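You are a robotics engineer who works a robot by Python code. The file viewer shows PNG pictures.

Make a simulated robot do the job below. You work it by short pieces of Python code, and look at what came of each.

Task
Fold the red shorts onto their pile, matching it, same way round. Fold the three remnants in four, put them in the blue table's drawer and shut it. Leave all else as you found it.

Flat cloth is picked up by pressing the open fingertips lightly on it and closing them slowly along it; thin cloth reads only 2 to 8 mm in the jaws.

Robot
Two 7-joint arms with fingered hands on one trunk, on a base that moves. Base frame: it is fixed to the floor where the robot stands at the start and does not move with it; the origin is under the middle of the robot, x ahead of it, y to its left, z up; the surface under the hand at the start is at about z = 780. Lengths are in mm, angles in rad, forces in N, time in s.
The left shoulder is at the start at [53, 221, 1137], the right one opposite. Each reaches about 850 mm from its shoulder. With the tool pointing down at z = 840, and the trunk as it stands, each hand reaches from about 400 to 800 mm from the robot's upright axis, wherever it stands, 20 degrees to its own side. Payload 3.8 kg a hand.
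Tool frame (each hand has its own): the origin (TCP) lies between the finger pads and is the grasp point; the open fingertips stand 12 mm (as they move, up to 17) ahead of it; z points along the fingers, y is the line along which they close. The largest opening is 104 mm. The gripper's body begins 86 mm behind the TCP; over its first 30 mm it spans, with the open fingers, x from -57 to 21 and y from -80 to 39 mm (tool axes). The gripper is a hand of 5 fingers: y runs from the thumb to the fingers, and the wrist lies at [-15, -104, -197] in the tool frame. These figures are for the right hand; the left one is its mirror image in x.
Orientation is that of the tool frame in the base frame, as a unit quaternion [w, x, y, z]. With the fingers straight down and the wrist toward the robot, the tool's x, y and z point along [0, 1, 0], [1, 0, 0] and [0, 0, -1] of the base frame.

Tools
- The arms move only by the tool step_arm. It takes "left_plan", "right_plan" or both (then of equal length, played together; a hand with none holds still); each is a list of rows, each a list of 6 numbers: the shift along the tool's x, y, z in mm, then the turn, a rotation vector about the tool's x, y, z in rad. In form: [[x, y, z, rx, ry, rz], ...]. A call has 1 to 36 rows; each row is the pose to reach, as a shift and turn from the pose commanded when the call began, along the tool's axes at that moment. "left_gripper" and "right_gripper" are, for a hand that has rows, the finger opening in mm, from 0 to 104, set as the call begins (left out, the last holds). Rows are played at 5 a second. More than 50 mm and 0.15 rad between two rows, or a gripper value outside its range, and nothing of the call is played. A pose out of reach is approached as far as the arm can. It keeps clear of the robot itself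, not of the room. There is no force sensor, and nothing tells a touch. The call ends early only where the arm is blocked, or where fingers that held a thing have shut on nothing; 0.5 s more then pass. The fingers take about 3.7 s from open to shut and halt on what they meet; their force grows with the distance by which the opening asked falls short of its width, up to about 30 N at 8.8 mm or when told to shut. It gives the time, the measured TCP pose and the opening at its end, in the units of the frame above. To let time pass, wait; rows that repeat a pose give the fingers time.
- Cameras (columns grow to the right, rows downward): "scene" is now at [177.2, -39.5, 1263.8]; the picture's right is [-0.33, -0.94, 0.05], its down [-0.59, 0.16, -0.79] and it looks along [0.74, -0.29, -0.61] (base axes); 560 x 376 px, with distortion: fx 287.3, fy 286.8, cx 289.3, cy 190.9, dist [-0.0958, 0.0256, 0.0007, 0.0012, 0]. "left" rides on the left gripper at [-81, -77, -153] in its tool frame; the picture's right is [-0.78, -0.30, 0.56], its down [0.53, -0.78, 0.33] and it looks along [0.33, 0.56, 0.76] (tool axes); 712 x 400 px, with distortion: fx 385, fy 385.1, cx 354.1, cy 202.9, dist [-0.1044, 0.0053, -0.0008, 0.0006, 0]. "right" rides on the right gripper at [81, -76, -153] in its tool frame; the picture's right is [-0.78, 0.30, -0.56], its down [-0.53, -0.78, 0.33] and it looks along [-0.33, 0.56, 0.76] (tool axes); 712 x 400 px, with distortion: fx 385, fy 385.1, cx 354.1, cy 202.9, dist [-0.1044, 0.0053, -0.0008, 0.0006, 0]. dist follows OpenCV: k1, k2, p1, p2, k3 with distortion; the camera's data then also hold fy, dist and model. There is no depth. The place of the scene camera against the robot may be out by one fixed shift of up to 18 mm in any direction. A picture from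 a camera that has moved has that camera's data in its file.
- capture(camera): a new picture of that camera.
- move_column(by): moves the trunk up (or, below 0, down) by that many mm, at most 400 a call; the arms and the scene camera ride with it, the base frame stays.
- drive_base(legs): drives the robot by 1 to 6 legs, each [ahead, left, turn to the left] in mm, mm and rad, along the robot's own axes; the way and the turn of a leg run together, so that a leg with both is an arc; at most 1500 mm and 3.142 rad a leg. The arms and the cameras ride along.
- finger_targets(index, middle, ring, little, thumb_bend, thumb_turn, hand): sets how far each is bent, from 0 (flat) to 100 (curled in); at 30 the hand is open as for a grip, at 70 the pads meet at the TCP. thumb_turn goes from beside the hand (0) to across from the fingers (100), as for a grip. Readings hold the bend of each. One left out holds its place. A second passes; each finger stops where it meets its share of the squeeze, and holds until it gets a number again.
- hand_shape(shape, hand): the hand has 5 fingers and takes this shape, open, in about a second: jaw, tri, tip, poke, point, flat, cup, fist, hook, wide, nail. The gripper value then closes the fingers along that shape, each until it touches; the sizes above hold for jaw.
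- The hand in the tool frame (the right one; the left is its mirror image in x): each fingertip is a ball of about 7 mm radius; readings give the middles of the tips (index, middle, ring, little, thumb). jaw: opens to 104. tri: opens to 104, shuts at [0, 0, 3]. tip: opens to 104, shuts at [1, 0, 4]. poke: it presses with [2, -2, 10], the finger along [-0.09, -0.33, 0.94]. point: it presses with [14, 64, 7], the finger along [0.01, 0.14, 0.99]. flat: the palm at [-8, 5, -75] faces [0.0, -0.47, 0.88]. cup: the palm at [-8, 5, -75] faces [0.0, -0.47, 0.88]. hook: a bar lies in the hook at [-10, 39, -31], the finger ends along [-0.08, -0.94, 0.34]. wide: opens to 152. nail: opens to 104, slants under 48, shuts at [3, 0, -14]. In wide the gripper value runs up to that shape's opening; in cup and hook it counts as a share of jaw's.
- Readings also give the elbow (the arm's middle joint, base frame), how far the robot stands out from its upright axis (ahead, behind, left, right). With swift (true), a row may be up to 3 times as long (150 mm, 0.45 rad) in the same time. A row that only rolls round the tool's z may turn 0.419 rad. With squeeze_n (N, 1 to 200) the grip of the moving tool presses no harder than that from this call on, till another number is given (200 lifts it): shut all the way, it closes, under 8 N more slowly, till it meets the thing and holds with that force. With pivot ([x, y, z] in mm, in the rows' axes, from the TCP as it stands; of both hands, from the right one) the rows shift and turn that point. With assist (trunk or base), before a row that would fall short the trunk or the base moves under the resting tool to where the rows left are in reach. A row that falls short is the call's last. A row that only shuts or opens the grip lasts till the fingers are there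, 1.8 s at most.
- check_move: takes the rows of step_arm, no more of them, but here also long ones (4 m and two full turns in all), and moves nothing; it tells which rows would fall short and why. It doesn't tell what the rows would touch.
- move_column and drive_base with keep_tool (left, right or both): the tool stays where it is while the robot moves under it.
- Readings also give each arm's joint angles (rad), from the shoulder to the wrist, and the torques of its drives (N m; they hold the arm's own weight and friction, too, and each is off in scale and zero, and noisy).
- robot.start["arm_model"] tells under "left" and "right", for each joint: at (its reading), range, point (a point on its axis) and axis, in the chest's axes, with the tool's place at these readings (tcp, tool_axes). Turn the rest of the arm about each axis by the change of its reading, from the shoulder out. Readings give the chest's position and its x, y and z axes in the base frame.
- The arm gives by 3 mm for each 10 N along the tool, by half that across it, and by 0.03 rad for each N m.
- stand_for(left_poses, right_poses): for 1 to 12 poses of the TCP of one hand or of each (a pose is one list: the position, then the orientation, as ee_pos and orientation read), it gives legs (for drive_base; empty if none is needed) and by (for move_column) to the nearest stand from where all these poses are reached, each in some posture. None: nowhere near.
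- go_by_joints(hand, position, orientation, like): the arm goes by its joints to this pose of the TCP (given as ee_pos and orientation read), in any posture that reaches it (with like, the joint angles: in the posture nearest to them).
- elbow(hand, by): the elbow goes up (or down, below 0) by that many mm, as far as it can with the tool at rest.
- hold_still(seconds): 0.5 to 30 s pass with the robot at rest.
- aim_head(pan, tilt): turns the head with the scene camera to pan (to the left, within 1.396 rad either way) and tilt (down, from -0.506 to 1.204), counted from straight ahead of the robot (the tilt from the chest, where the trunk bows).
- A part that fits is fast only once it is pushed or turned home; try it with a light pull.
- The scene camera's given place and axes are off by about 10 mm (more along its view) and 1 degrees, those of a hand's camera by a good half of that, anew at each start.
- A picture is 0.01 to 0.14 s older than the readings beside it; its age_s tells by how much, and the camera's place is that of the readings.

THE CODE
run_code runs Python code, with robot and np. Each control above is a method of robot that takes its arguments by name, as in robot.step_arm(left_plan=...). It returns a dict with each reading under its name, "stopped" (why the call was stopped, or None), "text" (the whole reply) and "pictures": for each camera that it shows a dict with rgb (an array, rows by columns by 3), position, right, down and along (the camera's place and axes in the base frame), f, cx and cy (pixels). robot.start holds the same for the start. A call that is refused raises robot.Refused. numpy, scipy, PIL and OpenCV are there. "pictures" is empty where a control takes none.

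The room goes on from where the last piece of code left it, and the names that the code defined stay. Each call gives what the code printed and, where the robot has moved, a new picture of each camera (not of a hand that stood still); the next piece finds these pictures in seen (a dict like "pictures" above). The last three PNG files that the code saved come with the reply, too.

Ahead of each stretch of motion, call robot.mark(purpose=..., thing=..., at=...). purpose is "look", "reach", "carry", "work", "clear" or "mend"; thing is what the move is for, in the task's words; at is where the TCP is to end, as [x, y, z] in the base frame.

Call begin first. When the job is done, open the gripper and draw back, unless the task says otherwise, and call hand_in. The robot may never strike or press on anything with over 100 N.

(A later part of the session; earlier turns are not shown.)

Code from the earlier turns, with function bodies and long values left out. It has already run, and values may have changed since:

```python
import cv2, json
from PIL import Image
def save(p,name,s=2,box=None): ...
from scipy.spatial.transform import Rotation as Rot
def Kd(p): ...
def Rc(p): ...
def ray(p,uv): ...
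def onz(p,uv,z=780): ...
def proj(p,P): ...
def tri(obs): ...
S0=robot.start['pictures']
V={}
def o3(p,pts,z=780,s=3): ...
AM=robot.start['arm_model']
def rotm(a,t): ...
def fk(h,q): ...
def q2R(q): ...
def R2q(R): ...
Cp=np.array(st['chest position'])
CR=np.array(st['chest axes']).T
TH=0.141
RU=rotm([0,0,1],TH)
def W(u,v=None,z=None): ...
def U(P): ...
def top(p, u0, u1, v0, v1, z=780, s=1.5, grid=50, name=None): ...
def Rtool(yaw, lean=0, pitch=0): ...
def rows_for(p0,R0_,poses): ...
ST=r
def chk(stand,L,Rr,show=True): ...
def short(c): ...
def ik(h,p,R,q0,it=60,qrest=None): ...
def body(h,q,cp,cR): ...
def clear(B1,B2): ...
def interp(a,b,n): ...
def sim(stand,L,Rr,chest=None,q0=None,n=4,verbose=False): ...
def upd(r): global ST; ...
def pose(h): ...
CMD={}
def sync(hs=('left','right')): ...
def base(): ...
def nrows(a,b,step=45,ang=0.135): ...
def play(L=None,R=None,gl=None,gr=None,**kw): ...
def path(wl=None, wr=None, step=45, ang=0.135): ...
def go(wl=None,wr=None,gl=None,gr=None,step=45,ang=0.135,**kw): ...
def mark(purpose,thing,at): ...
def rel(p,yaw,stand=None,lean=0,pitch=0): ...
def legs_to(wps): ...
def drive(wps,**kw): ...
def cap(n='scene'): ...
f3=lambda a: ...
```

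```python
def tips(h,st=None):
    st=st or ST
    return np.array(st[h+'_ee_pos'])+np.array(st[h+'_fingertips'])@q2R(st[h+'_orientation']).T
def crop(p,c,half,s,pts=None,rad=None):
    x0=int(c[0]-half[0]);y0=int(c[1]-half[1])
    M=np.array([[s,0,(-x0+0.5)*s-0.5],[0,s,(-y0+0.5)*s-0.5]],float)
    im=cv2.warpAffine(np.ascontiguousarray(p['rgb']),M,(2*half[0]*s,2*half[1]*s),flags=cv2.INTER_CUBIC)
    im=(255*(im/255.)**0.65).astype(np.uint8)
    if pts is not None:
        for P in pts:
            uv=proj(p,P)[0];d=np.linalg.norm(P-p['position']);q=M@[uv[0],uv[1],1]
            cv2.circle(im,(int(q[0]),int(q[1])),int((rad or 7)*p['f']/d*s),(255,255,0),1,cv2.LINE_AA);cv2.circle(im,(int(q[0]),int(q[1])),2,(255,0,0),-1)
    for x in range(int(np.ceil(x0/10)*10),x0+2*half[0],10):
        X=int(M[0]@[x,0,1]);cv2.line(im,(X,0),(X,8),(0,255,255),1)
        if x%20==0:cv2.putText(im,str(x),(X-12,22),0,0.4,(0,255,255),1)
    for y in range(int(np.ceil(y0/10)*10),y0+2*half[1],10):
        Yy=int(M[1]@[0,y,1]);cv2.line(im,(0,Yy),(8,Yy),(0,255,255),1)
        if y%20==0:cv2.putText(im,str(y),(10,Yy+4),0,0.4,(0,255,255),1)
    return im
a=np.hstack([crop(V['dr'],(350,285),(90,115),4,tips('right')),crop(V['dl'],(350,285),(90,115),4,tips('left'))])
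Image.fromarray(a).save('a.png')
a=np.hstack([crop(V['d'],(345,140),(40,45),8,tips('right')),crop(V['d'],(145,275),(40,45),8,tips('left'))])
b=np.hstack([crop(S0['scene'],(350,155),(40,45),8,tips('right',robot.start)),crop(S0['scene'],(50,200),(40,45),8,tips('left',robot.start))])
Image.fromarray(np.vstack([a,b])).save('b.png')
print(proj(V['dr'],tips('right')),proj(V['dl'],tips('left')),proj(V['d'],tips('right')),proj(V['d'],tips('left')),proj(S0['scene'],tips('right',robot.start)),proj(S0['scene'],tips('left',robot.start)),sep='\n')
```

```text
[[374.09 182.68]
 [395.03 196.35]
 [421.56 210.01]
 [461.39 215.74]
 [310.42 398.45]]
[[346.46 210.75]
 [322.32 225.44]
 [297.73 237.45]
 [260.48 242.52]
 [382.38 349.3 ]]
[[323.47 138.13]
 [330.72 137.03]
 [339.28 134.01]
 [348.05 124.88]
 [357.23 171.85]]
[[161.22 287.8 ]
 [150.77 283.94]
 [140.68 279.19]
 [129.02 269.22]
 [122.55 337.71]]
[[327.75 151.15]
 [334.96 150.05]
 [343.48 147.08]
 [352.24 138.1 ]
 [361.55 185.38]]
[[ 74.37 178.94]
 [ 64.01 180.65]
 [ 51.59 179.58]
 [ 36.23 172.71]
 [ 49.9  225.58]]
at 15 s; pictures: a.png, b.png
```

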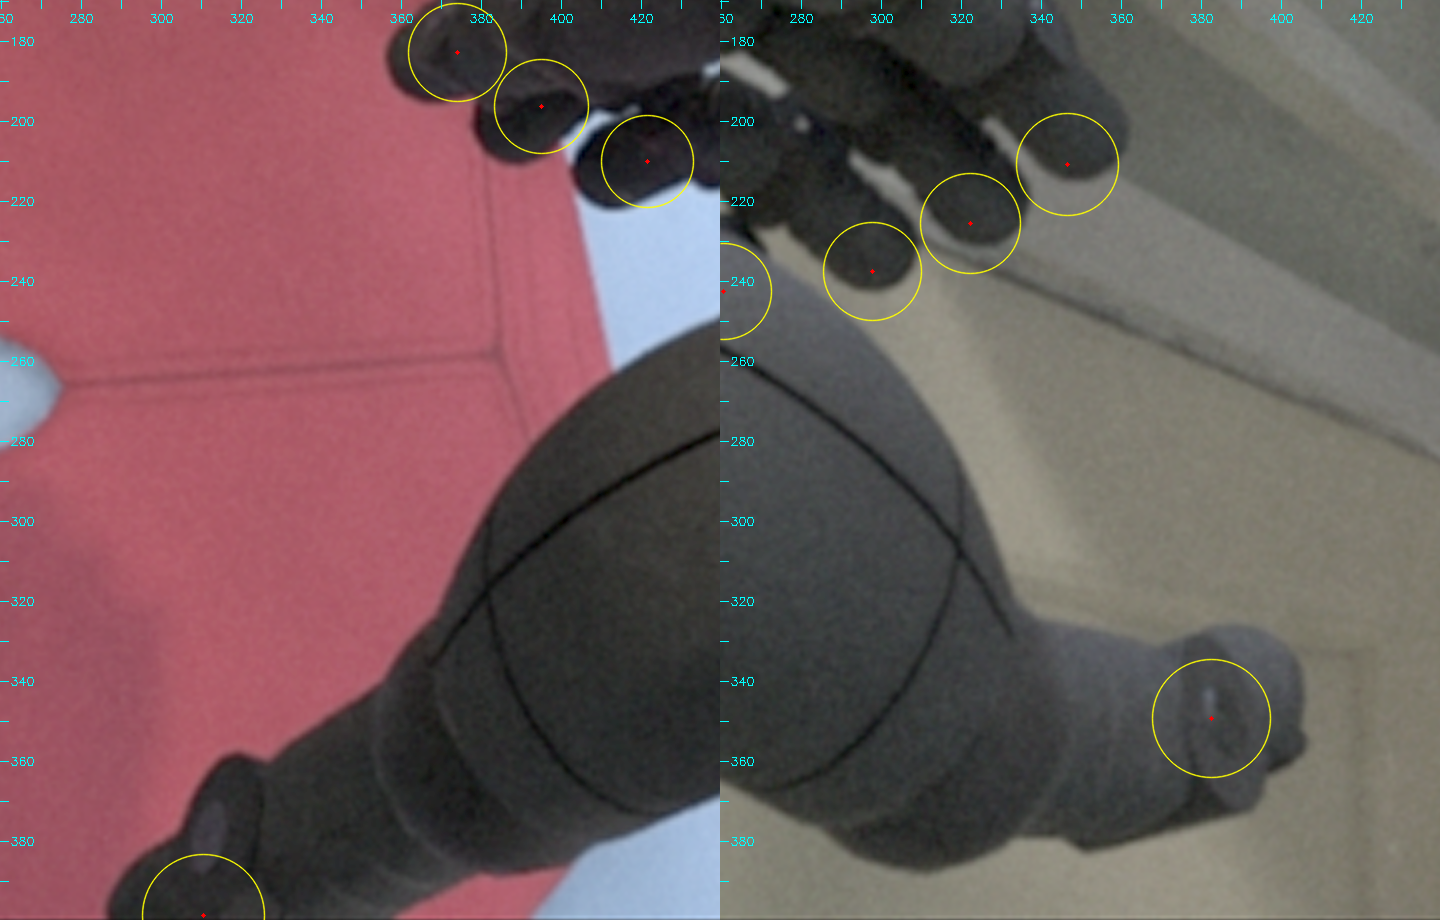

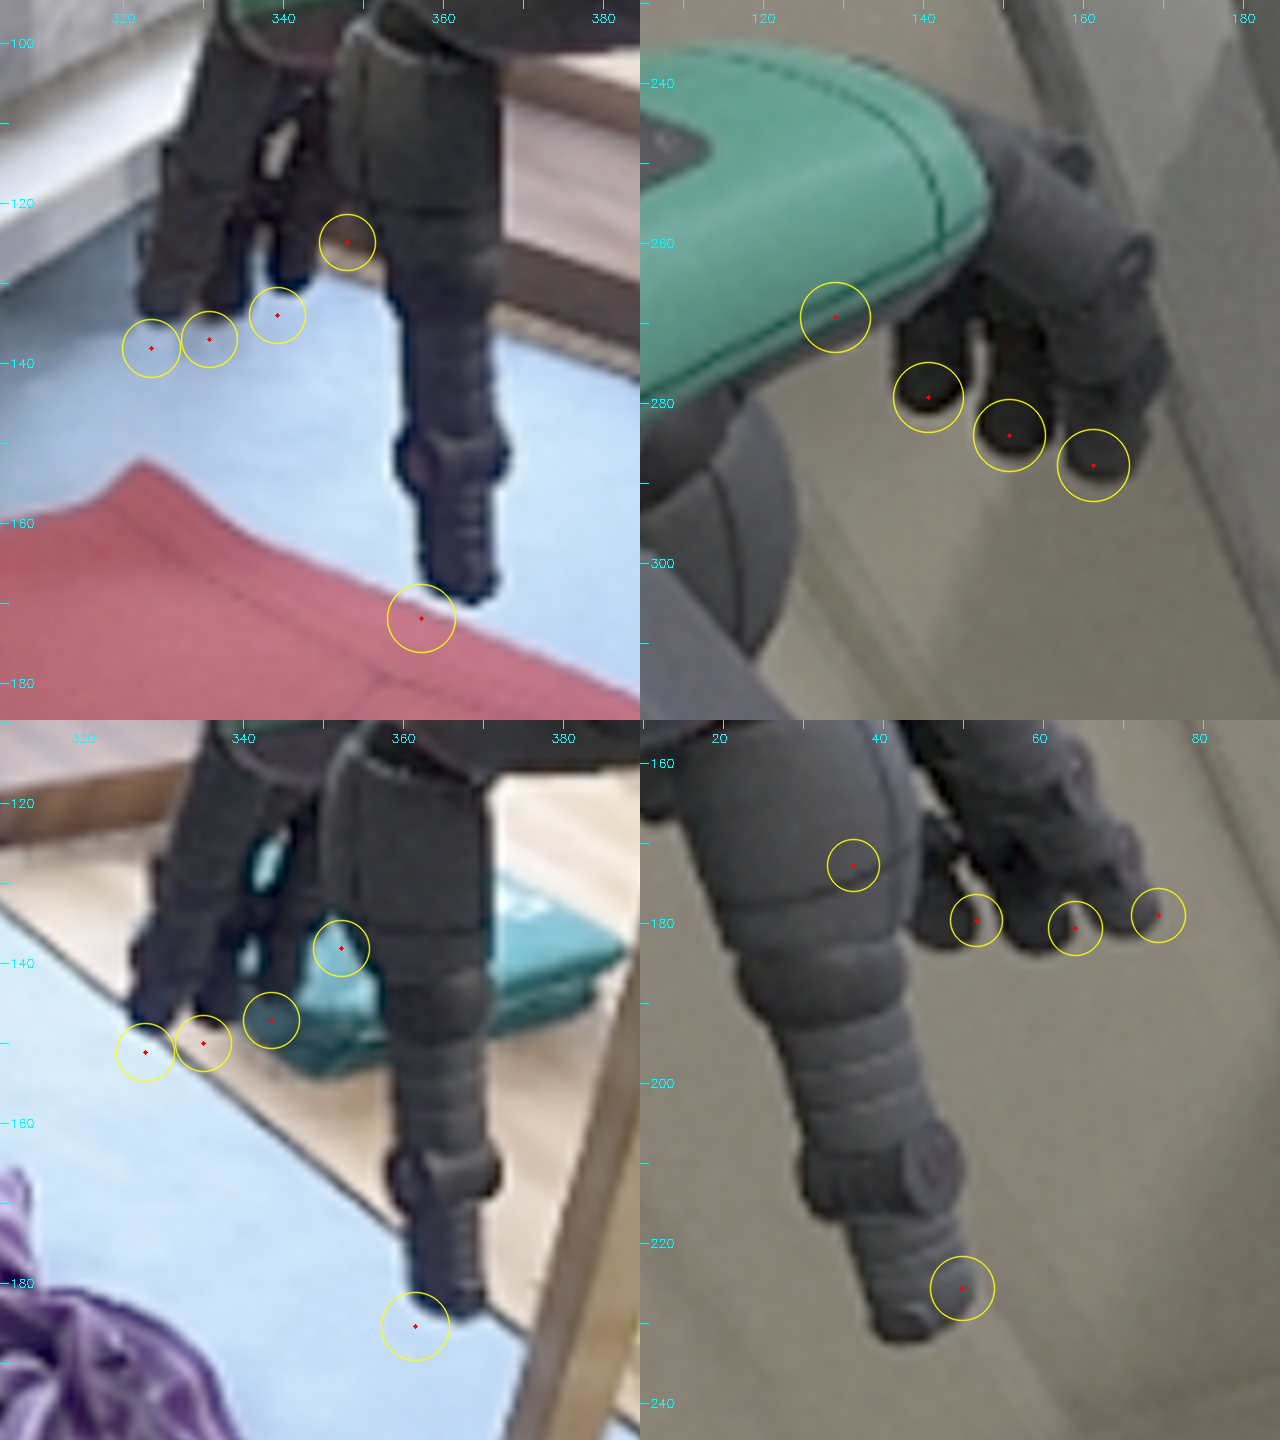

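```python
from scipy.optimize import least_squares
CAL={k:np.zeros(6) for k in('scene','left','right')}
def cor(p,cam,c=None):
    c=CAL[cam] if c is None else c
    R=Rc(p);R2=R@Rot.from_rotvec(c[3:]).as_matrix();q=dict(p)
    q['position']=p['position']+R@c[:3];q['right'],q['down'],q['along']=R2.T
    return q
IM={'s0':(S0['scene'],'scene',0),'r0':(S0['right'],'right',0),'l0':(S0['left'],'left',0),'sc':(V['c'],'scene',0),
    'sd':(V['d'],'scene',1),'rd':(V['dr'],'right',1),'ld':(V['dl'],'left',1)}
tr,tl,tr0,tl0=tips('right'),tips('left'),tips('right',robot.start),tips('left',robot.start)
KN=[('rd',tr[0],(369.3,183)),('rd',tr[1],(390,198)),('rd',tr[2],(414.5,209.5)),('ld',tl[0],(349,202)),('ld',tl[1],(324,218)),('ld',tl[2],(297.5,230)),
 ('sd',tr[0],(325.3,131.3)),('sd',tr[1],(332,131.3)),('sd',tr[2],(340.7,128.2)),('sd',tr[4],(362,165.7)),('sd',tl[0],(162.3,285)),('sd',tl[1],(151.5,282.2)),('sd',tl[2],(141,276.8)),
 ('s0',tr0[0],(329.3,144.5)),('s0',tr0[1],(336.5,144.5)),('s0',tr0[4],(366,180)),('s0',tl0[0],(70,178.3)),('s0',tl0[1],(59.3,180.3)),('s0',tl0[2],(47.5,180)),('s0',tl0[4],(44,228))]
PT=dict(
 hemLL={'s0':f3((440,370)),'sd':f3((664,589)),'rd':(143,65),'ld':(290,71)},
 hemLI={'s0':f3((452,437)),'sd':f3((848,699)),'rd':(142,243),'ld':(426,9)},
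 hemRI={'s0':f3((459,461)),'sd':f3((914,741)),'rd':(145,305)},
 hemRR={'s0':f3((479,554)),'sd':f3((1175,889)),'l0':(443,51)},
 crotch={'s0':f3((572,428)),'sd':f3((974,627)),'rd':(275,266)},
 seamT={'sd':(357,179.5),'rd':(384.5,257.5),'s0':f3((698,401))},
 waistR={'s0':f3((778,440)),'sd':f3((1221,567)),'r0':(345,30)},
 waistL={'s0':f3((701,350)),'sd':f3((969,458))},
 tabC={'s0':f3((395,370)),'sd':f3((574,607)),'rd':(91,26)},
 pileW={'s0':f3((492,637)),'sd':f3((1411,1021)),'l0':(511,111)},
 pileH={'s0':f3((542,571)),'sd':f3((1315,883)),'l0':(507,42)},
 pileH2={'sd':f3((1292,851)),'l0':(509,27)},
 pileF={'s0':f3((694,530)),'r0':(228,24),'sd':f3((1366,741))},
 pileC={'s0':f3((528,752)),'l0':(616,203)},
 purp1={'s0':f3((857,669)),'r0':(207.5,196),'sc':f3((1483,93))},
 purp2={'s0':f3((1037,628)),'r0':(333,271.5)},
 tabA={'s0':f3((476,890)),'l0':(633,328),'sc':f3((994,137))},
 hdlL={'s0':f3((393,562)),'sd':f3((897,932)),'l0':(374,80),'ld':(566,77)},
 hdlR={'s0':f3((402,642)),'sd':f3((1085,1058)),'l0':(416,128)})
def BA(odo=8):
    names=list(PT);X0=[tri([(IM[k][0],uv) for k,uv in PT[n].items()])[0] for n in names]
    ns=max(v[2] for v in IM.values())
    def unpack(x):
        return dict(scene=x[0:6],left=x[6:12],right=x[12:18]),np.vstack([np.zeros(3),x[18:18+3*ns].reshape(-1,3)]),x[18+3*ns:].reshape(-1,3)
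    def res(x):
        c,o,X=unpack(x);P={k:cor(v[0],v[1],c[v[1]]) for k,v in IM.items()};r=[]
        for k,Pt,uv in KN: r+=list((proj(P[k],Pt)[0]-uv)/(1.5 if IM[k][1]!='scene' else 2.0))
        for n,Xi in zip(names,X):
            for k,uv in PT[n].items():
                s=o[IM[k][2]];c0=IM[k][0]['position']*[1,1,0]
                r+=list((proj(P[k],rotm([0,0,1],s[2])@(Xi-c0)+c0+[s[0],s[1],0])[0]-uv)/1.0)
        r+=list(c['scene']/[12,12,15,.02,.02,.02]);r+=list(c['left']/[4,4,6,.01,.01,.01]);r+=list(c['right']/[4,4,6,.01,.01,.01])
        r+=list((o[1:]/[odo,odo,odo/1000]).ravel())
        return np.array(r)
    s=least_squares(res,np.r_[np.zeros(18+3*ns),np.ravel(X0)],loss='soft_l1',x_scale='jac')
    c,o,X=unpack(s.x);print('cost',s.cost,'odo',o)
    for k in c: print(k,c[k][:3],np.degrees(c[k][3:]))
    for n,Xi in zip(names,X):print(n,U(Xi))
    return c
BA(0.5);c=BA(10);CAL.update(c)
```

```text
cost 22.160964546968433 odo [[ 0.    0.    0.  ]
 [-0.03 -0.01 -0.  ]]
scene [-5.69 11.18  8.77] [0.34 0.31 1.06]
left [-0.25  4.71  6.87] [ 0.01 -0.32  0.23]
right [ 0.79 -0.31 -1.82] [-0.07  0.6  -0.22]
hemLL [1311.63  -61.01  788.52]
hemLI [1123.9   -59.04  782.86]
hemRI [1068.8   -59.33  781.35]
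hemRR [876.65 -54.52 787.07]
crotch [1094.78 -187.14  780.06]
seamT [1093.19 -338.    781.46]
waistR [ 956.67 -386.33  785.9 ]
waistL [1218.04 -386.23  793.57]
tabC [1360.13   -8.81  777.02]
pileW [741.3  -48.72 797.07]
pileH [ 808.29 -100.26  799.48]
pileH2 [ 825.52 -116.26  796.23]
pileF [ 807.55 -238.13  801.83]
pileC [612.28 -50.49 794.09]
purp1 [ 609.13 -303.64  767.64]
purp2 [ 584.23 -465.76  773.3 ]
tabA [534.4    2.58 765.15]
hdlL [1014.17   30.41  711.79]
hdlR [878.09  31.25 712.85]
cost 21.76967291570475 odo [[ 0.    0.    0.  ]
 [-0.26 -0.67 -0.  ]]
scene [-5.55 11.02  8.48] [0.32 0.32 1.04]
left [-0.4   4.65  6.93] [-0.   -0.27  0.22]
right [ 0.72 -0.29 -0.98] [-0.04  0.64 -0.1 ]
hemLL [1313.77  -60.53  787.27]
hemLI [1125.32  -58.81  782.03]
hemRI [1070.1   -59.21  780.23]
hemRR [877.54 -54.81 786.04]
crotch [1096.4  -187.24  778.88]
seamT [1095.04 -338.54  780.19]
waistR [ 958.95 -387.51  784.81]
waistL [1221.55 -387.53  791.68]
tabC [1362.88   -8.14  775.08]
pileW [741.8  -49.04 796.28]
pileH [ 809.08 -100.72  798.5 ]
pileH2 [ 826.44 -116.84  795.09]
pileF [ 808.94 -238.73  801.24]
pileC [612.28 -50.64 793.8 ]
purp1 [ 609.88 -304.03  767.48]
purp2 [ 585.07 -466.35  772.36]
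tabA [534.3    2.48 765.24]
hdlL [1015.11   30.37  710.67]
hdlR [878.72  31.18 711.77]
at 15 s; pictures: none, as the robot has not moved
```

```python
s0=cor(S0['scene'],'scene');sd=cor(V['d'],'scene')
for nm,a,b in[('lever end',(40,220),(8,580)),('pivot',(170,205),(270,465)),('plate',(131,138),(133,330)),('switch',(378,52),(560,97)),('sill',(680,302),(903,400)),('sill top',(680,282),(903,377))]:
    X,e=tri([(s0,f3(a)),(sd,f3(b))]);print(nm,U(X),e)
for stand in[(860,280,-0.85),(850,260,-0.95),(880,260,-1.0)]:
  for yr in(-1.57,-1.2):
    print(stand,yr)
    L=[([893,-72,850],Rtool(-1.57,-0.0)),([893,-72,785],Rtool(-1.57,-0.0)),([1090,-80,950],Rtool(-1.57,-0.15)),([1290,-80,800],Rtool(-1.57,-0.3))]
    Rr=[([975,-370,850],Rtool(yr)),([975,-370,785],Rtool(yr)),([1090,-370,890],Rtool(yr,-0.1)),([1205,-370,800],Rtool(yr,-0.2))]
    o=sim(stand,L,Rr,verbose=True)
print(Rtool(-1.57,-0.3))
```

```text
lever end [1331.13  278.99 1012.97] [2.1, 2.1]
pivot [1333.5   162.09 1012.73] [2.7, 2.7]
plate [1388.2   181.75 1075.32] [0.4, 0.4]
switch [1377.23  -82.99 1142.68] [1.1, 1.1]
sill [1300.6  -386.93  830.31] [0.2, 0.2]
sill top [1304.36 -389.87  855.31] [1.2, 1.2]
(860, 280, -0.85) -1.57
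[  0.  37. 204.] [1089.  249.  878.] [ 672. -133.  957.] [ 0.54 -0.14 -1.23  1.97 -0.02 -1.68  0.58] [ 0.65  0.76 -0.42  1.8   0.31 -1.63  1.09]
[  0.  65. 195.] [1098.  275.  867.] [ 668. -118.  942.] [ 0.49 -0.06 -1.28  1.88 -0.06 -1.5   0.62] [ 0.57  0.73 -0.47  1.71  0.25 -1.49  1.14]
[  0.  79. 110.] [1183.  248.  906.] [ 805. -148.  985.] [ 0.73  0.06 -0.63  2.08  0.55 -1.79  0.31] [ 1.05  0.42 -0.64  1.41  0.15 -1.76  1.03]
[  4. 130. -55.] [1222.  311.  901.] [ 957.  -80. 1063.] [ 0.65  0.28 -0.31  1.52  0.89 -1.39 -0.28] [ 1.39 -0.12 -0.79  0.26  0.03 -1.28  1.11]
(860, 280, -0.85) -1.2
[  0.  49. 204.] [1089.  249.  878.] [ 642. -128.  964.] [ 0.54 -0.14 -1.23  1.97 -0.02 -1.68  0.58] [ 0.56  0.84 -0.33  1.83  0.51 -1.41  0.75]
[  0.  78. 195.] [1098.  275.  867.] [ 640. -113.  947.] [ 0.49 -0.06 -1.28  1.88 -0.06 -1.5   0.62] [ 0.48  0.81 -0.38  1.75  0.43 -1.26  0.78]
[  0.  91. 110.] [1183.  248.  906.] [ 771. -150.  976.] [ 0.73  0.06 -0.63  2.08  0.55 -1.79  0.31] [ 0.97  0.51 -0.58  1.53  0.3  -1.59  0.72]
[  0. 106. -55.] [1222.  311.  901.] [ 898. -112. 1007.] [ 0.65  0.28 -0.31  1.52  0.89 -1.39 -0.28] [ 1.19  0.1  -0.78  0.77  0.11 -1.28  0.79]
(850, 260, -0.95) -1.57
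[  0.  51. 197.] [1096.  234.  867.] [ 672. -139.  950.] [ 0.49 -0.03 -1.19  2.11 -0.06 -1.73  0.61] [ 0.77  0.62 -0.57  1.75  0.25 -1.66  1.09]
[  0.  75. 185.] [1108.  263.  859.] [ 666. -124.  935.] [ 0.44  0.06 -1.23  2.03 -0.1  -1.54  0.65] [ 0.69  0.6  -0.61  1.67  0.19 -1.51  1.14]
[  0.  79. 100.] [1193.  236.  897.] [ 802. -150.  992.] [ 0.66  0.2  -0.52  2.24  0.6  -1.83  0.35] [ 1.12  0.26 -0.73  1.31  0.13 -1.75  1.05]
[ 18. 123. -55.] [1223.  309.  894.] [ 929.  -89. 1069.] [ 0.5   0.41 -0.17  1.66  0.95 -1.41 -0.26] [ 1.47 -0.18 -1.53  0.32  0.71 -1.27  1.24]
(850, 260, -0.95) -1.2
[  0.  63. 197.] [1096.  234.  867.] [ 642. -135.  953.] [ 0.49 -0.03 -1.19  2.11 -0.06 -1.73  0.61] [ 0.7   0.7  -0.49  1.79  0.44 -1.45  0.75]
[  0.  89. 185.] [1108.  263.  859.] [ 638. -120.  938.] [ 0.44  0.06 -1.23  2.03 -0.1  -1.54  0.65] [ 0.62  0.68 -0.53  1.71  0.37 -1.3   0.78]
[  0.  91. 100.] [1193.  236.  897.] [ 768. -154.  980.] [ 0.66  0.2  -0.52  2.24  0.6  -1.83  0.35] [ 1.05  0.36 -0.69  1.45  0.27 -1.58  0.73]
[  0. 106. -55.] [1223.  309.  894.] [ 907. -100. 1036.] [ 0.5   0.41 -0.17  1.66  0.95 -1.41 -0.26] [ 1.3  -0.12 -0.85  0.5   0.11 -1.18  0.81]
(880, 260, -1.0) -1.57
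[  0.  36. 179.] [1114.  217.  868.] [ 677. -128.  950.] [ 0.49 -0.07 -1.23  2.08 -0.11 -1.76  0.67] [ 0.76  0.63 -0.56  1.78  0.27 -1.64  1.06]
[  0.  61. 165.] [1128.  244.  859.] [ 672. -112.  934.] [ 0.44  0.02 -1.27  2.   -0.15 -1.57  0.72] [ 0.67  0.61 -0.61  1.69  0.21 -1.49  1.1 ]
[ 0. 79. 81.] [1212.  222.  891.] [ 805. -145.  986.] [ 0.63  0.18 -0.55  2.3   0.52 -1.87  0.41] [ 1.09  0.28 -0.74  1.37  0.14 -1.76  1.02]
[  8. 128. -55.] [1246.  316.  885.] [ 954.  -77. 1070.] [ 0.4   0.43 -0.14  1.79  0.92 -1.4  -0.18] [ 1.45 -0.26 -1.37  0.22  0.57 -1.24  1.17]
(880, 260, -1.0) -1.2
[  0.  50. 179.] [1114.  217.  868.] [ 648. -123.  953.] [ 0.49 -0.07 -1.23  2.08 -0.11 -1.76  0.67] [ 0.69  0.71 -0.49  1.81  0.47 -1.43  0.71]
[  0.  76. 165.] [1128.  244.  859.] [ 645. -107.  937.] [ 0.44  0.02 -1.27  2.   -0.15 -1.57  0.72] [ 0.6   0.69 -0.53  1.73  0.39 -1.28  0.74]
[ 0. 91. 81.] [1212.  222.  891.] [ 773. -147.  976.] [ 0.63  0.18 -0.55  2.3   0.52 -1.87  0.41] [ 1.02  0.37 -0.69  1.5   0.28 -1.58  0.71]
[  0. 106. -55.] [1246.  316.  885.] [ 901. -107. 1015.] [ 0.4   0.43 -0.14  1.79  0.92 -1.4  -0.18] [ 1.22 -0.06 -0.86  0.7   0.11 -1.25  0.79]
[[ 0.96  0.   -0.3 ]
 [ 0.   -1.   -0.  ]
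 [-0.3   0.   -0.96]]
at 15 s; pictures: none, as the robot has not moved
```

```python
stand=(865,270,-0.9)
L=[([893,-72,850],Rtool(-1.57,0.1)),([893,-72,785],Rtool(-1.57,0.1)),([1090,-80,950],Rtool(-1.57,0.2)),([1290,-80,800],Rtool(-1.57,0.3))]
Rr=[([975,-370,850],Rtool(-1.3)),([975,-370,785],Rtool(-1.3)),([1090,-370,890],Rtool(-1.3,0.0)),([1205,-370,800],Rtool(-1.3,0.1))]
o=sim(stand,L,Rr,verbose=True)
mark('reach','the red shorts',[975,-370,850])
drive([stand])
print(pose('left')[0],pose('right')[0])
V['e']=cor(cap(),'scene')
def chk0(L=None,R=None):
    kw={}
    for h,ps in(('left',L),('right',R)):
        if ps: kw[h+'_plan']=rows_for(*CMD[h],[(np.array(p,float),Rm) for p,Rm in ps])
    return short(robot.check_move(**kw))
print(chk0(L,Rr))
o=sim(base(),L,Rr,verbose=True)
```

```text
[  0.  38. 198.] [1095.  225.  879.] [ 650. -130.  957.] [ 0.56 -0.14 -1.29  1.99 -0.11 -1.77  0.61] [ 0.63  0.78 -0.42  1.83  0.43 -1.48  0.84]
[  0.  69. 187.] [1106.  251.  868.] [ 646. -115.  942.] [ 0.51 -0.05 -1.34  1.9  -0.14 -1.59  0.66] [ 0.54  0.75 -0.46  1.75  0.35 -1.33  0.88]
[ 0. 88. 98.] [1195.  218.  913.] [ 766. -150.  970.] [ 0.78  0.09 -0.82  2.19  0.25 -1.92  0.28] [ 0.96  0.47 -0.58  1.55  0.3  -1.59  0.84]
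[  0. 130.  36.] [1250.  342.  904.] [ 855. -121.  976.] [ 0.56  0.5  -0.61  1.91  0.38 -1.27 -0.04] [ 1.06  0.17 -0.69  1.    0.18 -1.21  0.94]
base [861.35 273.26  -0.9 ] stands out [620.0, 360.0, 380.0, 510.0]
[1159.74   -1.19  910.7 ] [ 979.   -326.72 1000.5 ]
OK
[  0.  39. 200.] [1093.  228.  880.] [ 651. -129.  957.] [ 0.57 -0.13 -1.27  1.98 -0.1  -1.76  0.6 ] [ 0.65  0.76 -0.43  1.81  0.42 -1.48  0.84]
[  0.  69. 189.] [1104.  253.  868.] [ 647. -114.  941.] [ 0.52 -0.05 -1.33  1.9  -0.14 -1.59  0.66] [ 0.56  0.74 -0.47  1.73  0.35 -1.33  0.87]
[  0.  88. 100.] [1193.  220.  914.] [ 766. -147.  972.] [ 0.79  0.09 -0.81  2.18  0.26 -1.92  0.28] [ 0.97  0.46 -0.59  1.52  0.29 -1.58  0.83]
[  0. 130.  36.] [1247.  342.  905.] [ 857. -118.  981.] [ 0.57  0.5  -0.61  1.9   0.38 -1.27 -0.04] [ 1.08  0.15 -0.69  0.95  0.18 -1.2   0.93]
at 17 s; pictures: scene, right, left
```

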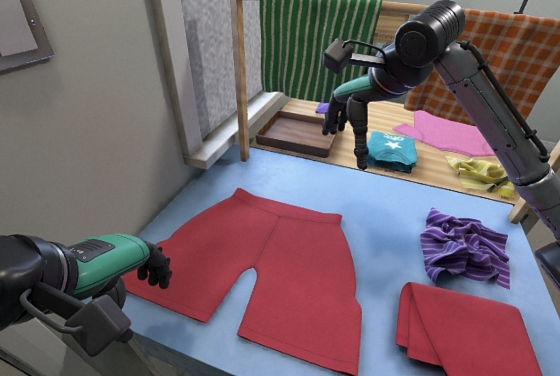

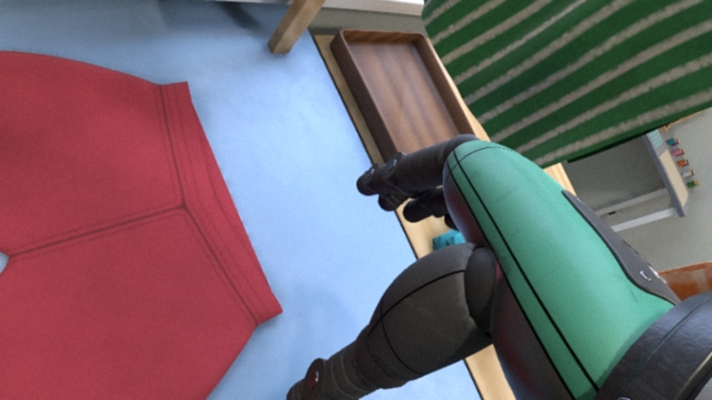

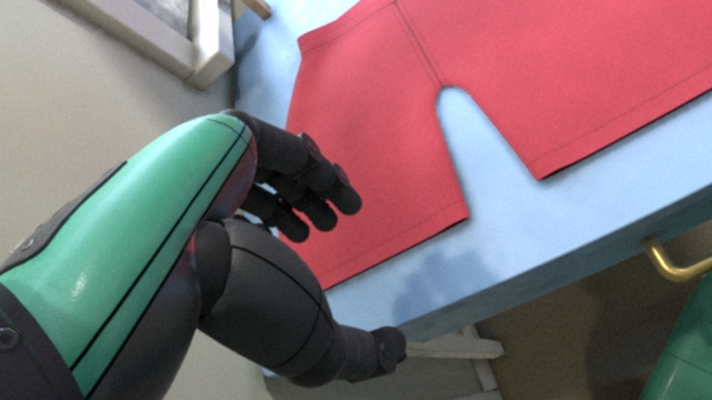

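```python
IM['se']=(seen['scene'],'scene',2);IM['re']=(seen['right'],'right',2);IM['le']=(seen['left'],'left',2)
mark('reach','the red shorts',[895,-72,835])
go([([950,-60,880],Rtool(-1.55,0.08)),([895,-70,835],Rtool(-1.57,0.1))],[([976,-360,880],Rtool(-1.2)),([975,-370,835],Rtool(-1.3))],gl=60,gr=60)
print(ST['left_fingertips'],ST['right_fingertips'],ST['chest position'])
def snap(tag,cams=('scene','left','right'),stand=None):
    for cn in cams:
        p=cap(cn);IM[cn[0]+tag]=(p,cn,stand if stand is not None else 2)
def C(k): return cor(IM[k][0],IM[k][1])
snap('f')
save(IM['lf'][0],'a.png',2);save(IM['rf'][0],'b.png',2);save(IM['sf'][0],'c.png',3)
```

```text
left at [895.5 -71.2 834.5] err [ 0.5 -1.2 -0.5] rot 0.004 gap 59.8 elbow [1153.  193.  913.]
right at [ 975.2 -371.2  835.5] err [ 0.2 -1.2  0.5] rot 0.002 gap 60.3 elbow [ 651. -125.  953.]
[[-5.7, 36.8, 4.3], [10.7, 37.0, 3.1], [26.7, 37.8, 0.3], [43.4, 40.5, -12.1], [0.3, -37.6, 3.0]] [[6.2, 37.7, 3.9], [-11.0, 37.8, 4.3], [-27.0, 37.4, -0.1], [-42.0, 39.9, -12.0], [0.6, -37.9, 2.7]] [829.9, 379.6, 1142.7]
at 20 s; pictures: scene, right, left, a.png, b.png, c.png
```

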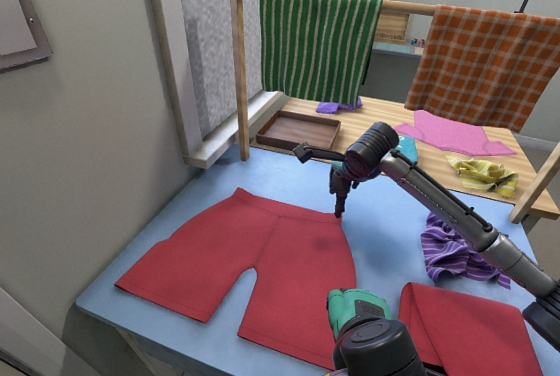

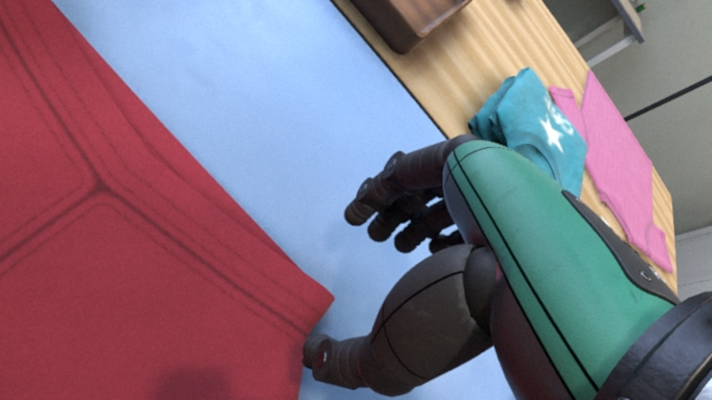

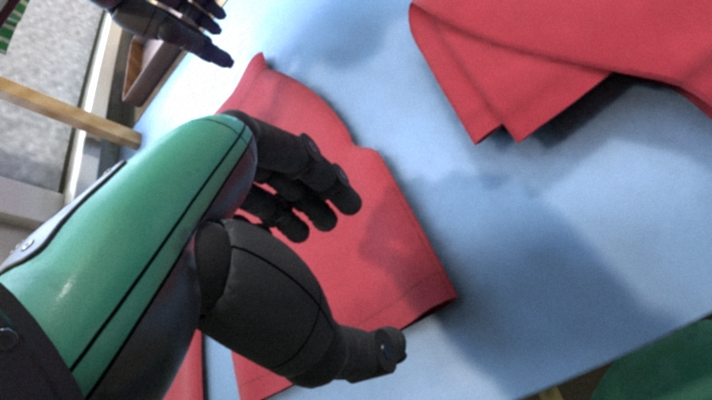

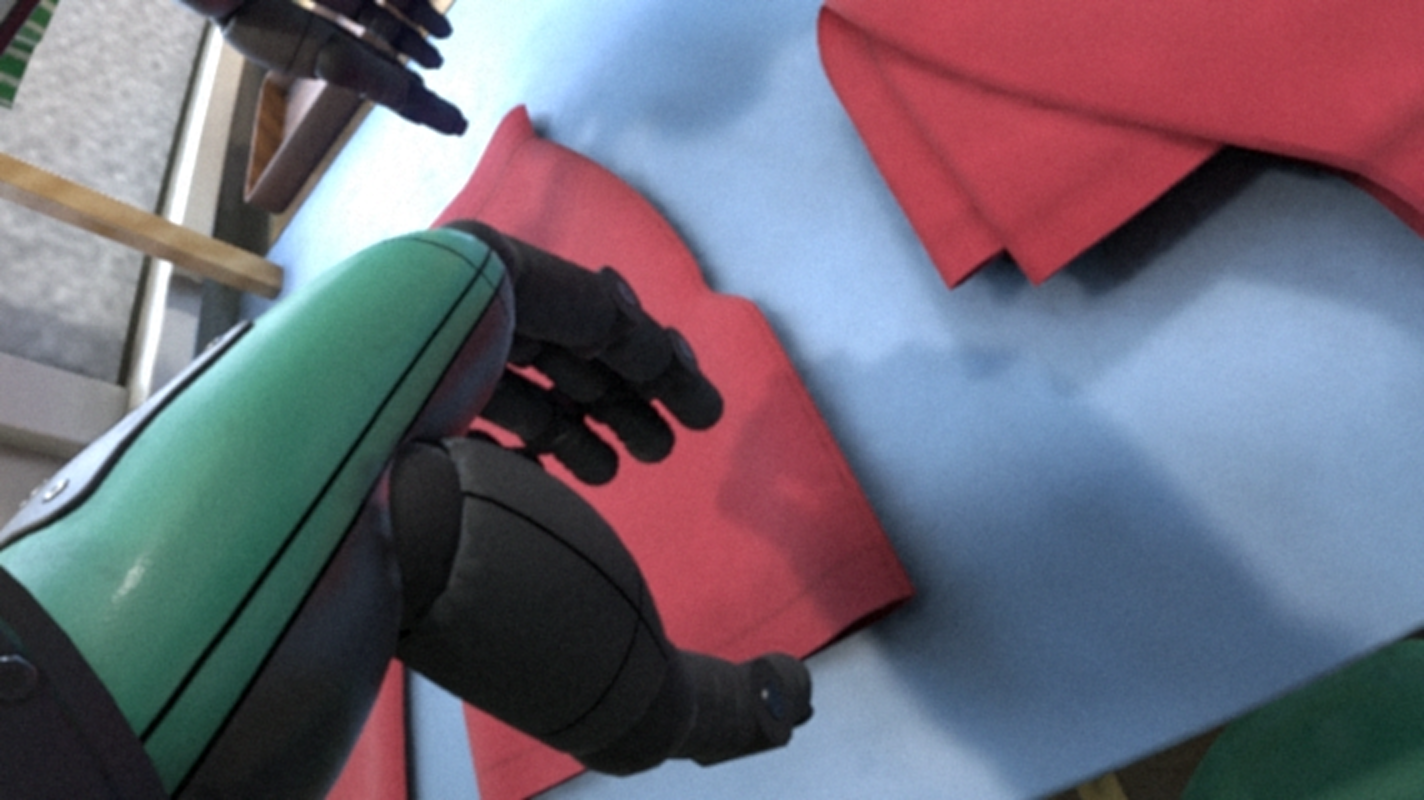

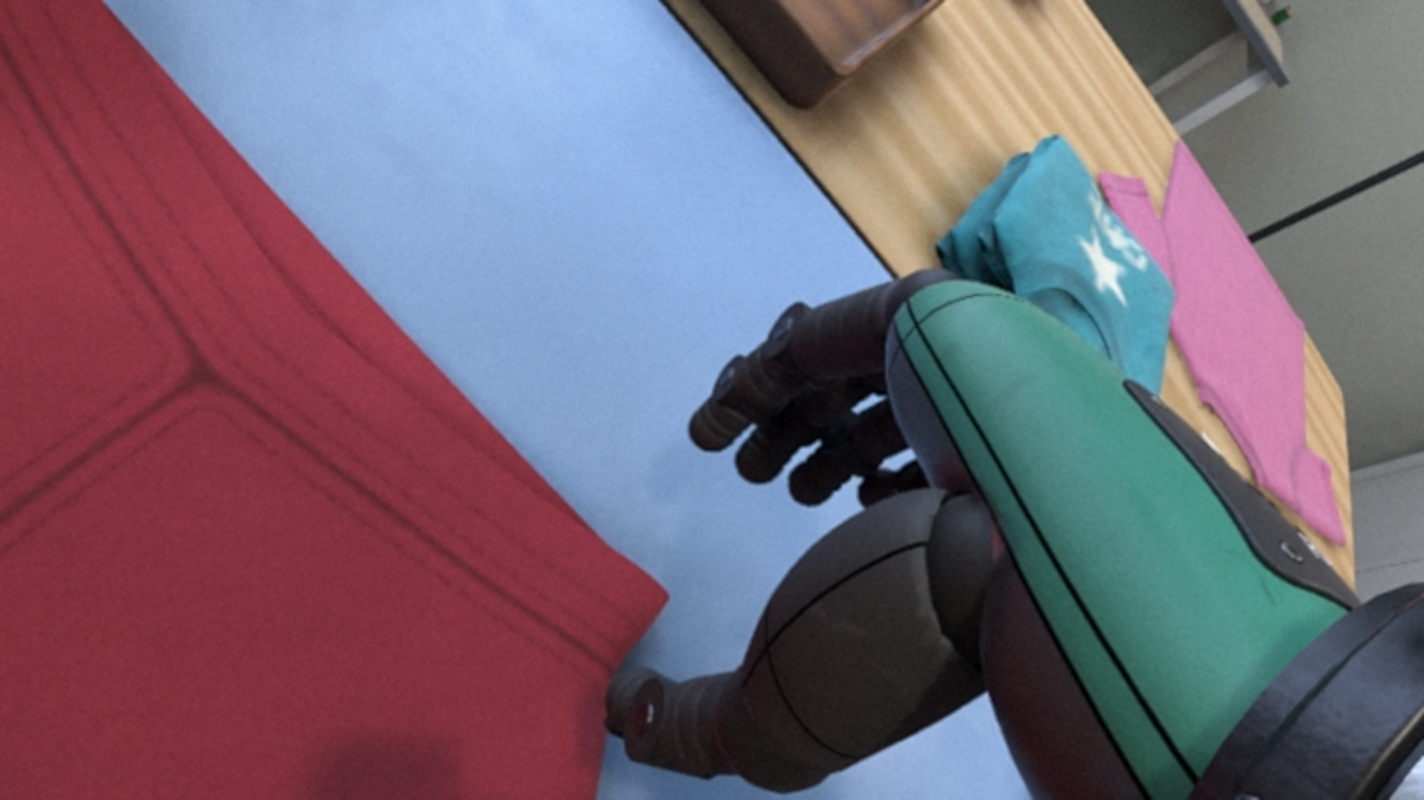

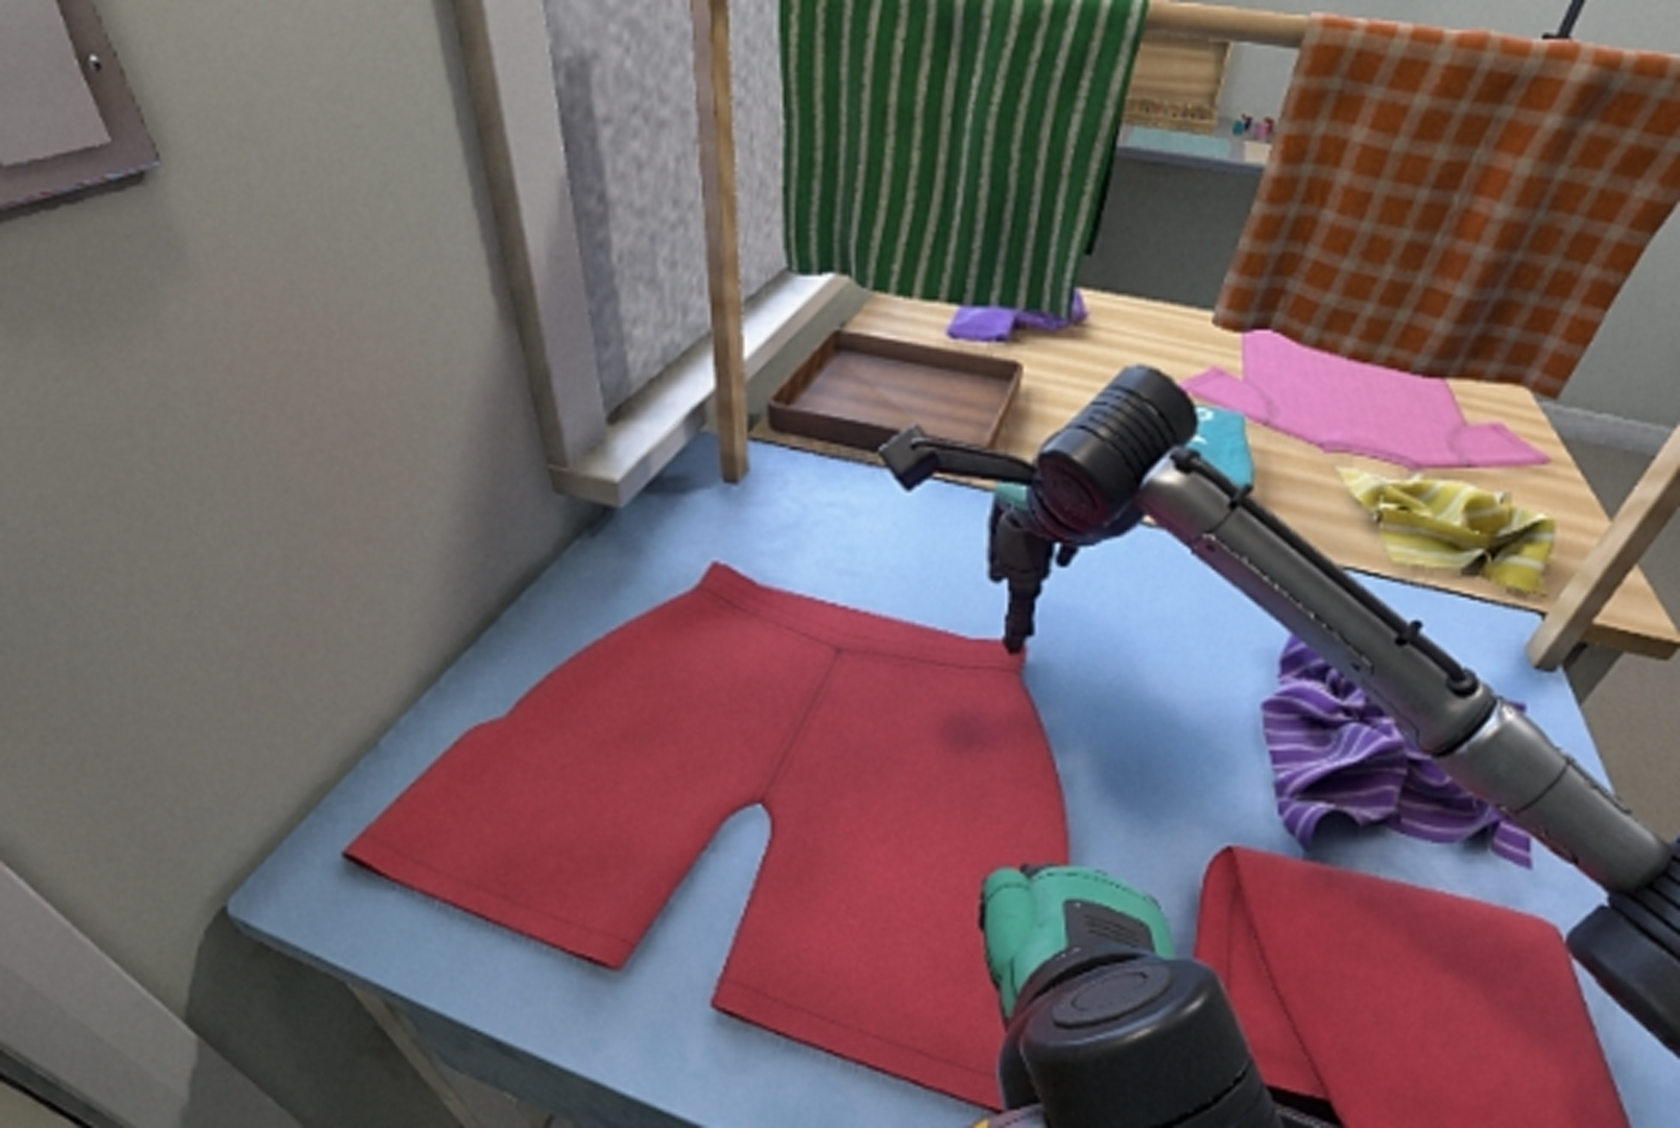

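```python
f2=lambda a:(np.array(a,float)+0.5)/2-0.5
PT['hemRR'].update(lf=f2((914,595)),se=(358,374))
PT['waistR'].update(rf=f2((669,597)),lf=f2((525,105)),re=(283,312),se=(342,215.5))
PT['waistL'].update(re=(187,82),sf=f3((714,562)),le=(298,39))
PT['seamT'].update(rf=f2((203,374)),re=(184,205),sf=f3((837,650)))
PT['crotch'].update(le=(446,87),sf=f3((762,803)),re=(9,257))
PT['hemLI'].update(le=(469,216),sf=f3((621,968)))
PT['hemRI'].update(le=(536,180),sf=f3((712,1005)))
PT['hemLL'].update(sf=f3((343,854)))
PT['pileH'].update(lf=f2((1037,286)));PT['pileH2'].update(lf=f2((951,289)))
PT['pileF'].update(sf=f3((1229,846)))
PT['purp1'].update(sf=f3((1531,868))) if 0 else None
PT['post']={'re':(274,54),'sf':f3((725,482))} if 0 else PT['tabC']
del PT['post']
PT['tabC'].update(sf=f3((226,910)))
tr,tl=tips('right'),tips('left')
KN+=[('rf',tr[0],f2((713,426))),('rf',tr[1],f2((759,459))),('rf',tr[2],f2((812,482))),('lf',tl[0],f2((698,404))),('lf',tl[1],f2((649,437))),('lf',tl[2],f2((595,460))),('lf',tr[4],f2((455,122))),('sf',tr[4],f3((1014,643)))]
c=BA(1);CAL.update(c)
top(C('lf'),760,1060,-280,20,z=780,s=4,grid=20,name='a.png');top(C('rf'),880,1180,-480,-260,z=780,s=4,grid=20,name='b.png')
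```

```text
cost 46.72706104798725 odo [[ 0.    0.    0.  ]
 [-0.61  0.43  0.  ]
 [ 0.12  1.02 -0.  ]]
scene [-7.66 12.18  7.77] [0.27 0.4  1.18]
left [-0.23  4.28 10.03] [-0.07 -0.41  0.4 ]
right [ 3.17 -3.07 -1.12] [-0.53  0.15 -0.07]
hemLL [1313.61  -61.69  786.96]
hemLI [1125.53  -59.02  781.  ]
hemRI [1070.35  -59.34  778.75]
hemRR [876.25 -52.42 786.16]
crotch [1095.29 -187.93  776.31]
seamT [1091.71 -337.12  779.98]
waistR [ 955.33 -385.44  783.5 ]
waistL [1219.11 -386.16  793.09]
tabC [1361.42   -9.62  776.5 ]
pileW [741.69 -46.73 796.16]
pileH [809.01 -97.96 797.36]
pileH2 [ 826.5  -114.27  794.15]
pileF [ 807.93 -237.78  799.72]
pileC [614.21 -48.91 791.07]
purp1 [ 608.47 -302.97  767.77]
purp2 [ 584.19 -466.12  770.1 ]
tabA [536.29   4.35 762.06]
hdlL [1016.39   30.95  709.99]
hdlR [878.74  33.   711.43]
at 20 s; pictures: a.png, b.png
```

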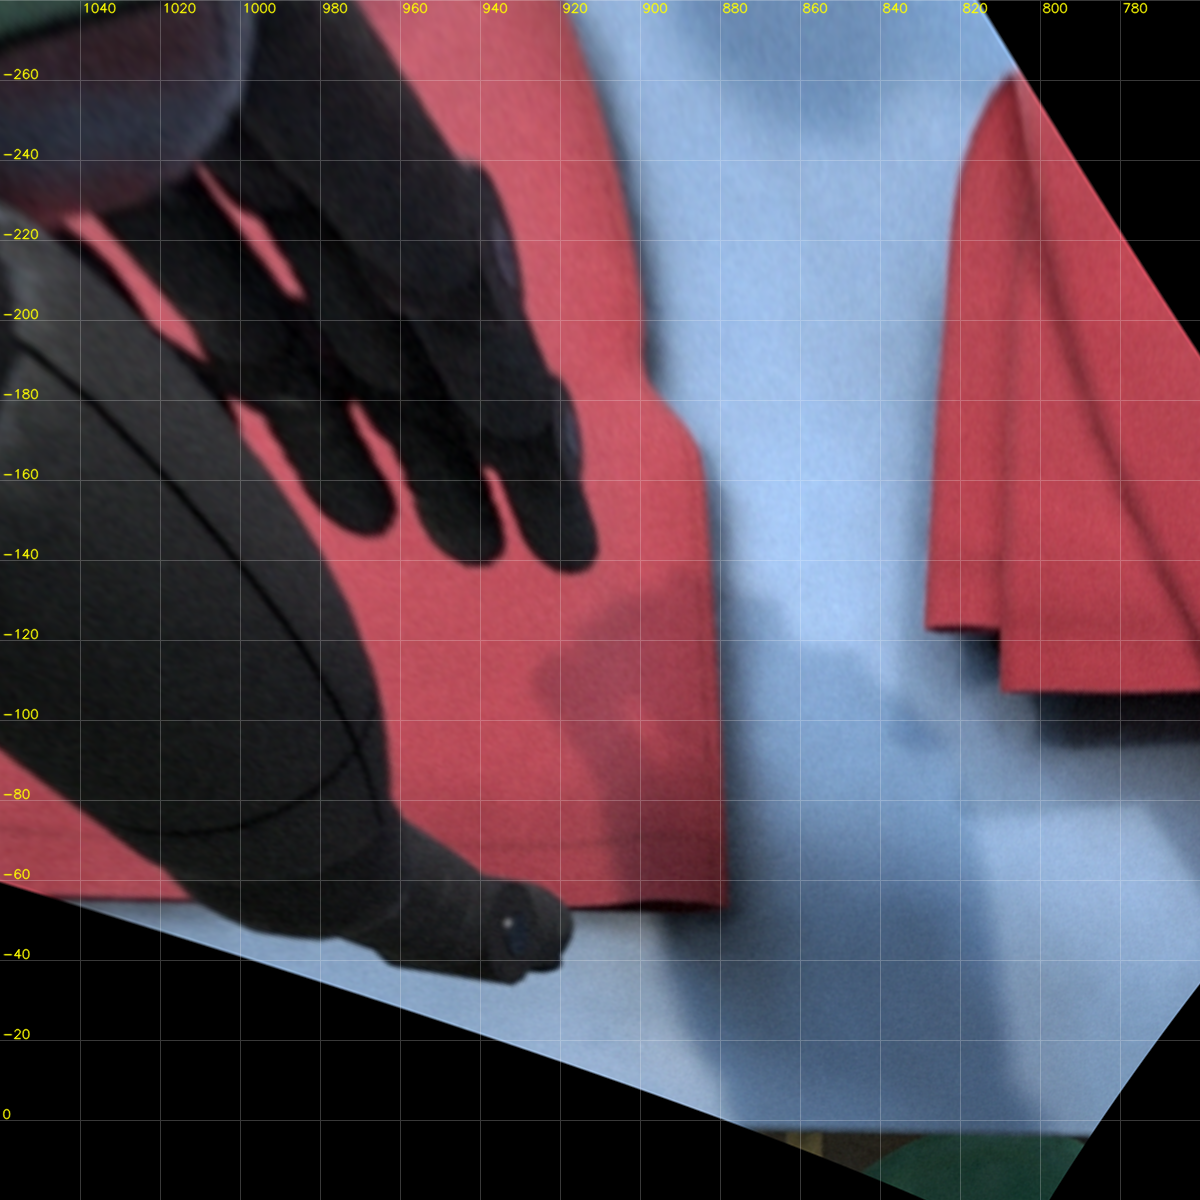

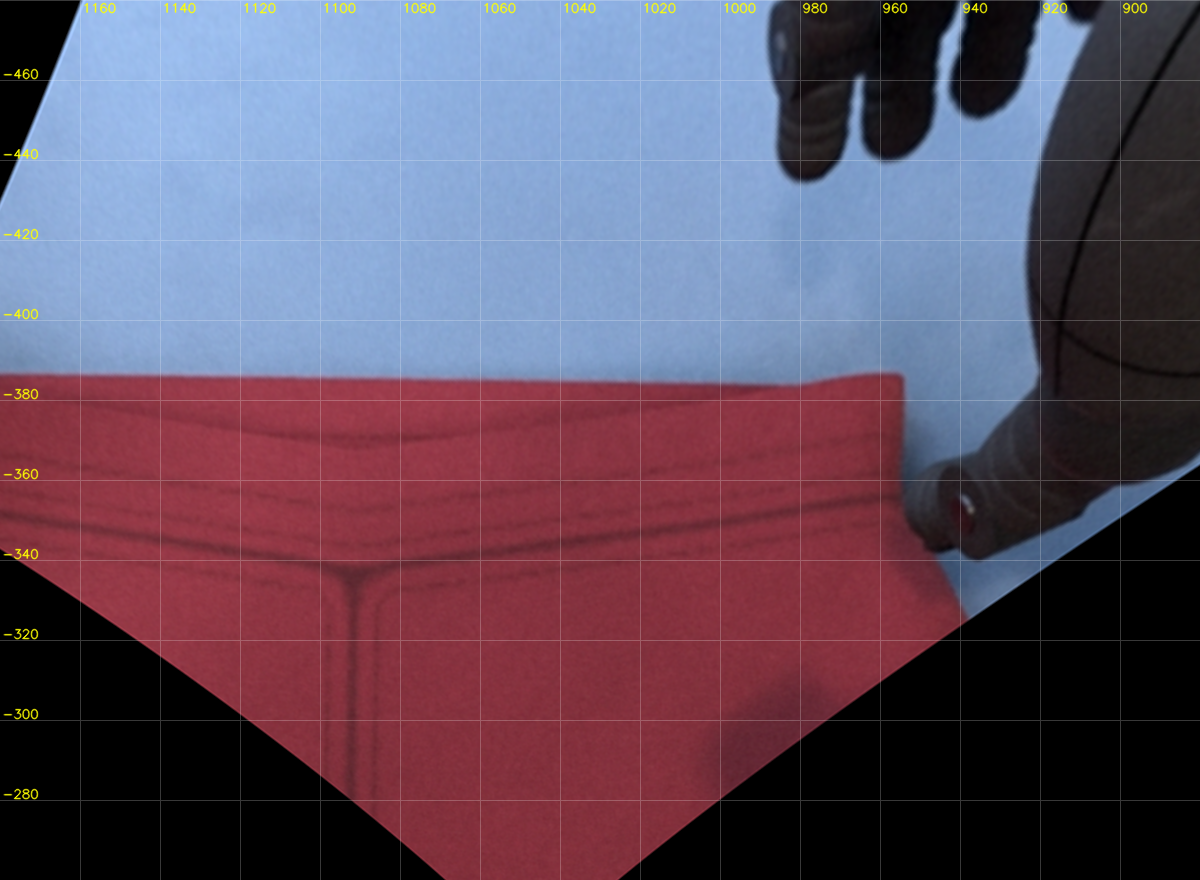

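```python
RL=Rtool(-1.57,0.06);RR=Rtool(-1.3)
mark('reach','the red shorts',[892,-84,785])
def info():
    for h in('left','right'):print(h,'tq',ST[h+'_joint torques'],'bend',ST[h+'_bend'],'tipz',np.round(tips(h)[:,2]-7,1))
go([([892,-84,805],RL),([892,-84,792],RL)],[([967,-355,805],RR),([967,-355,792],RR)]);info()
go([([892,-84,787],RL)],[([967,-355,787],RR)]);info()
```

```text
left at [892.3 -84.9 792.6] err [ 0.3 -0.9  0.6] rot 0.003 gap 60.0 elbow [1162.  196.  915.]
right at [ 967.8 -355.7  792.5] err [ 0.8 -0.7  0.5] rot 0.003 gap 60.3 elbow [ 636. -110.  942.]
left tq [8.04, -4.17, 5.27, 4.69, -0.8, 0.3, 0.08] bend [47.0, 47.0, 47.0, 47.0, 47.0, 100.0] tipz [780.9 783.1 786.8 800.1 782.7]
right tq [11.12, 7.62, 5.75, 5.34, -0.73, 0.6, 0.06] bend [46.0, 47.0, 47.0, 46.0, 47.0, 99.0] tipz [781.5 781.1 785.6 797.5 782.9]
left at [891.9 -84.6 791.5] err [-0.1 -0.6  4.5] rot 0.011 gap 60.6 elbow [1163.  197.  914.]
right at [ 967.6 -355.7  790. ] err [ 0.6 -0.7  3. ] rot 0.003 gap 59.8 elbow [ 637. -109.  942.]
left tq [6.13, -2.56, 2.91, 2.94, 0.36, -0.07, 0.04] bend [47.0, 47.0, 47.0, 47.0, 47.0, 100.0] tipz [780.3 782.4 786.1 799.4 781.1]
right tq [10.17, 6.24, 4.82, 4.01, -0.42, 0.19, -0.08] bend [46.0, 47.0, 47.0, 46.0, 47.0, 100.0] tipz [779.  778.6 783.1 795.  780. ]
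at 21 s; pictures: scene, right, left
```

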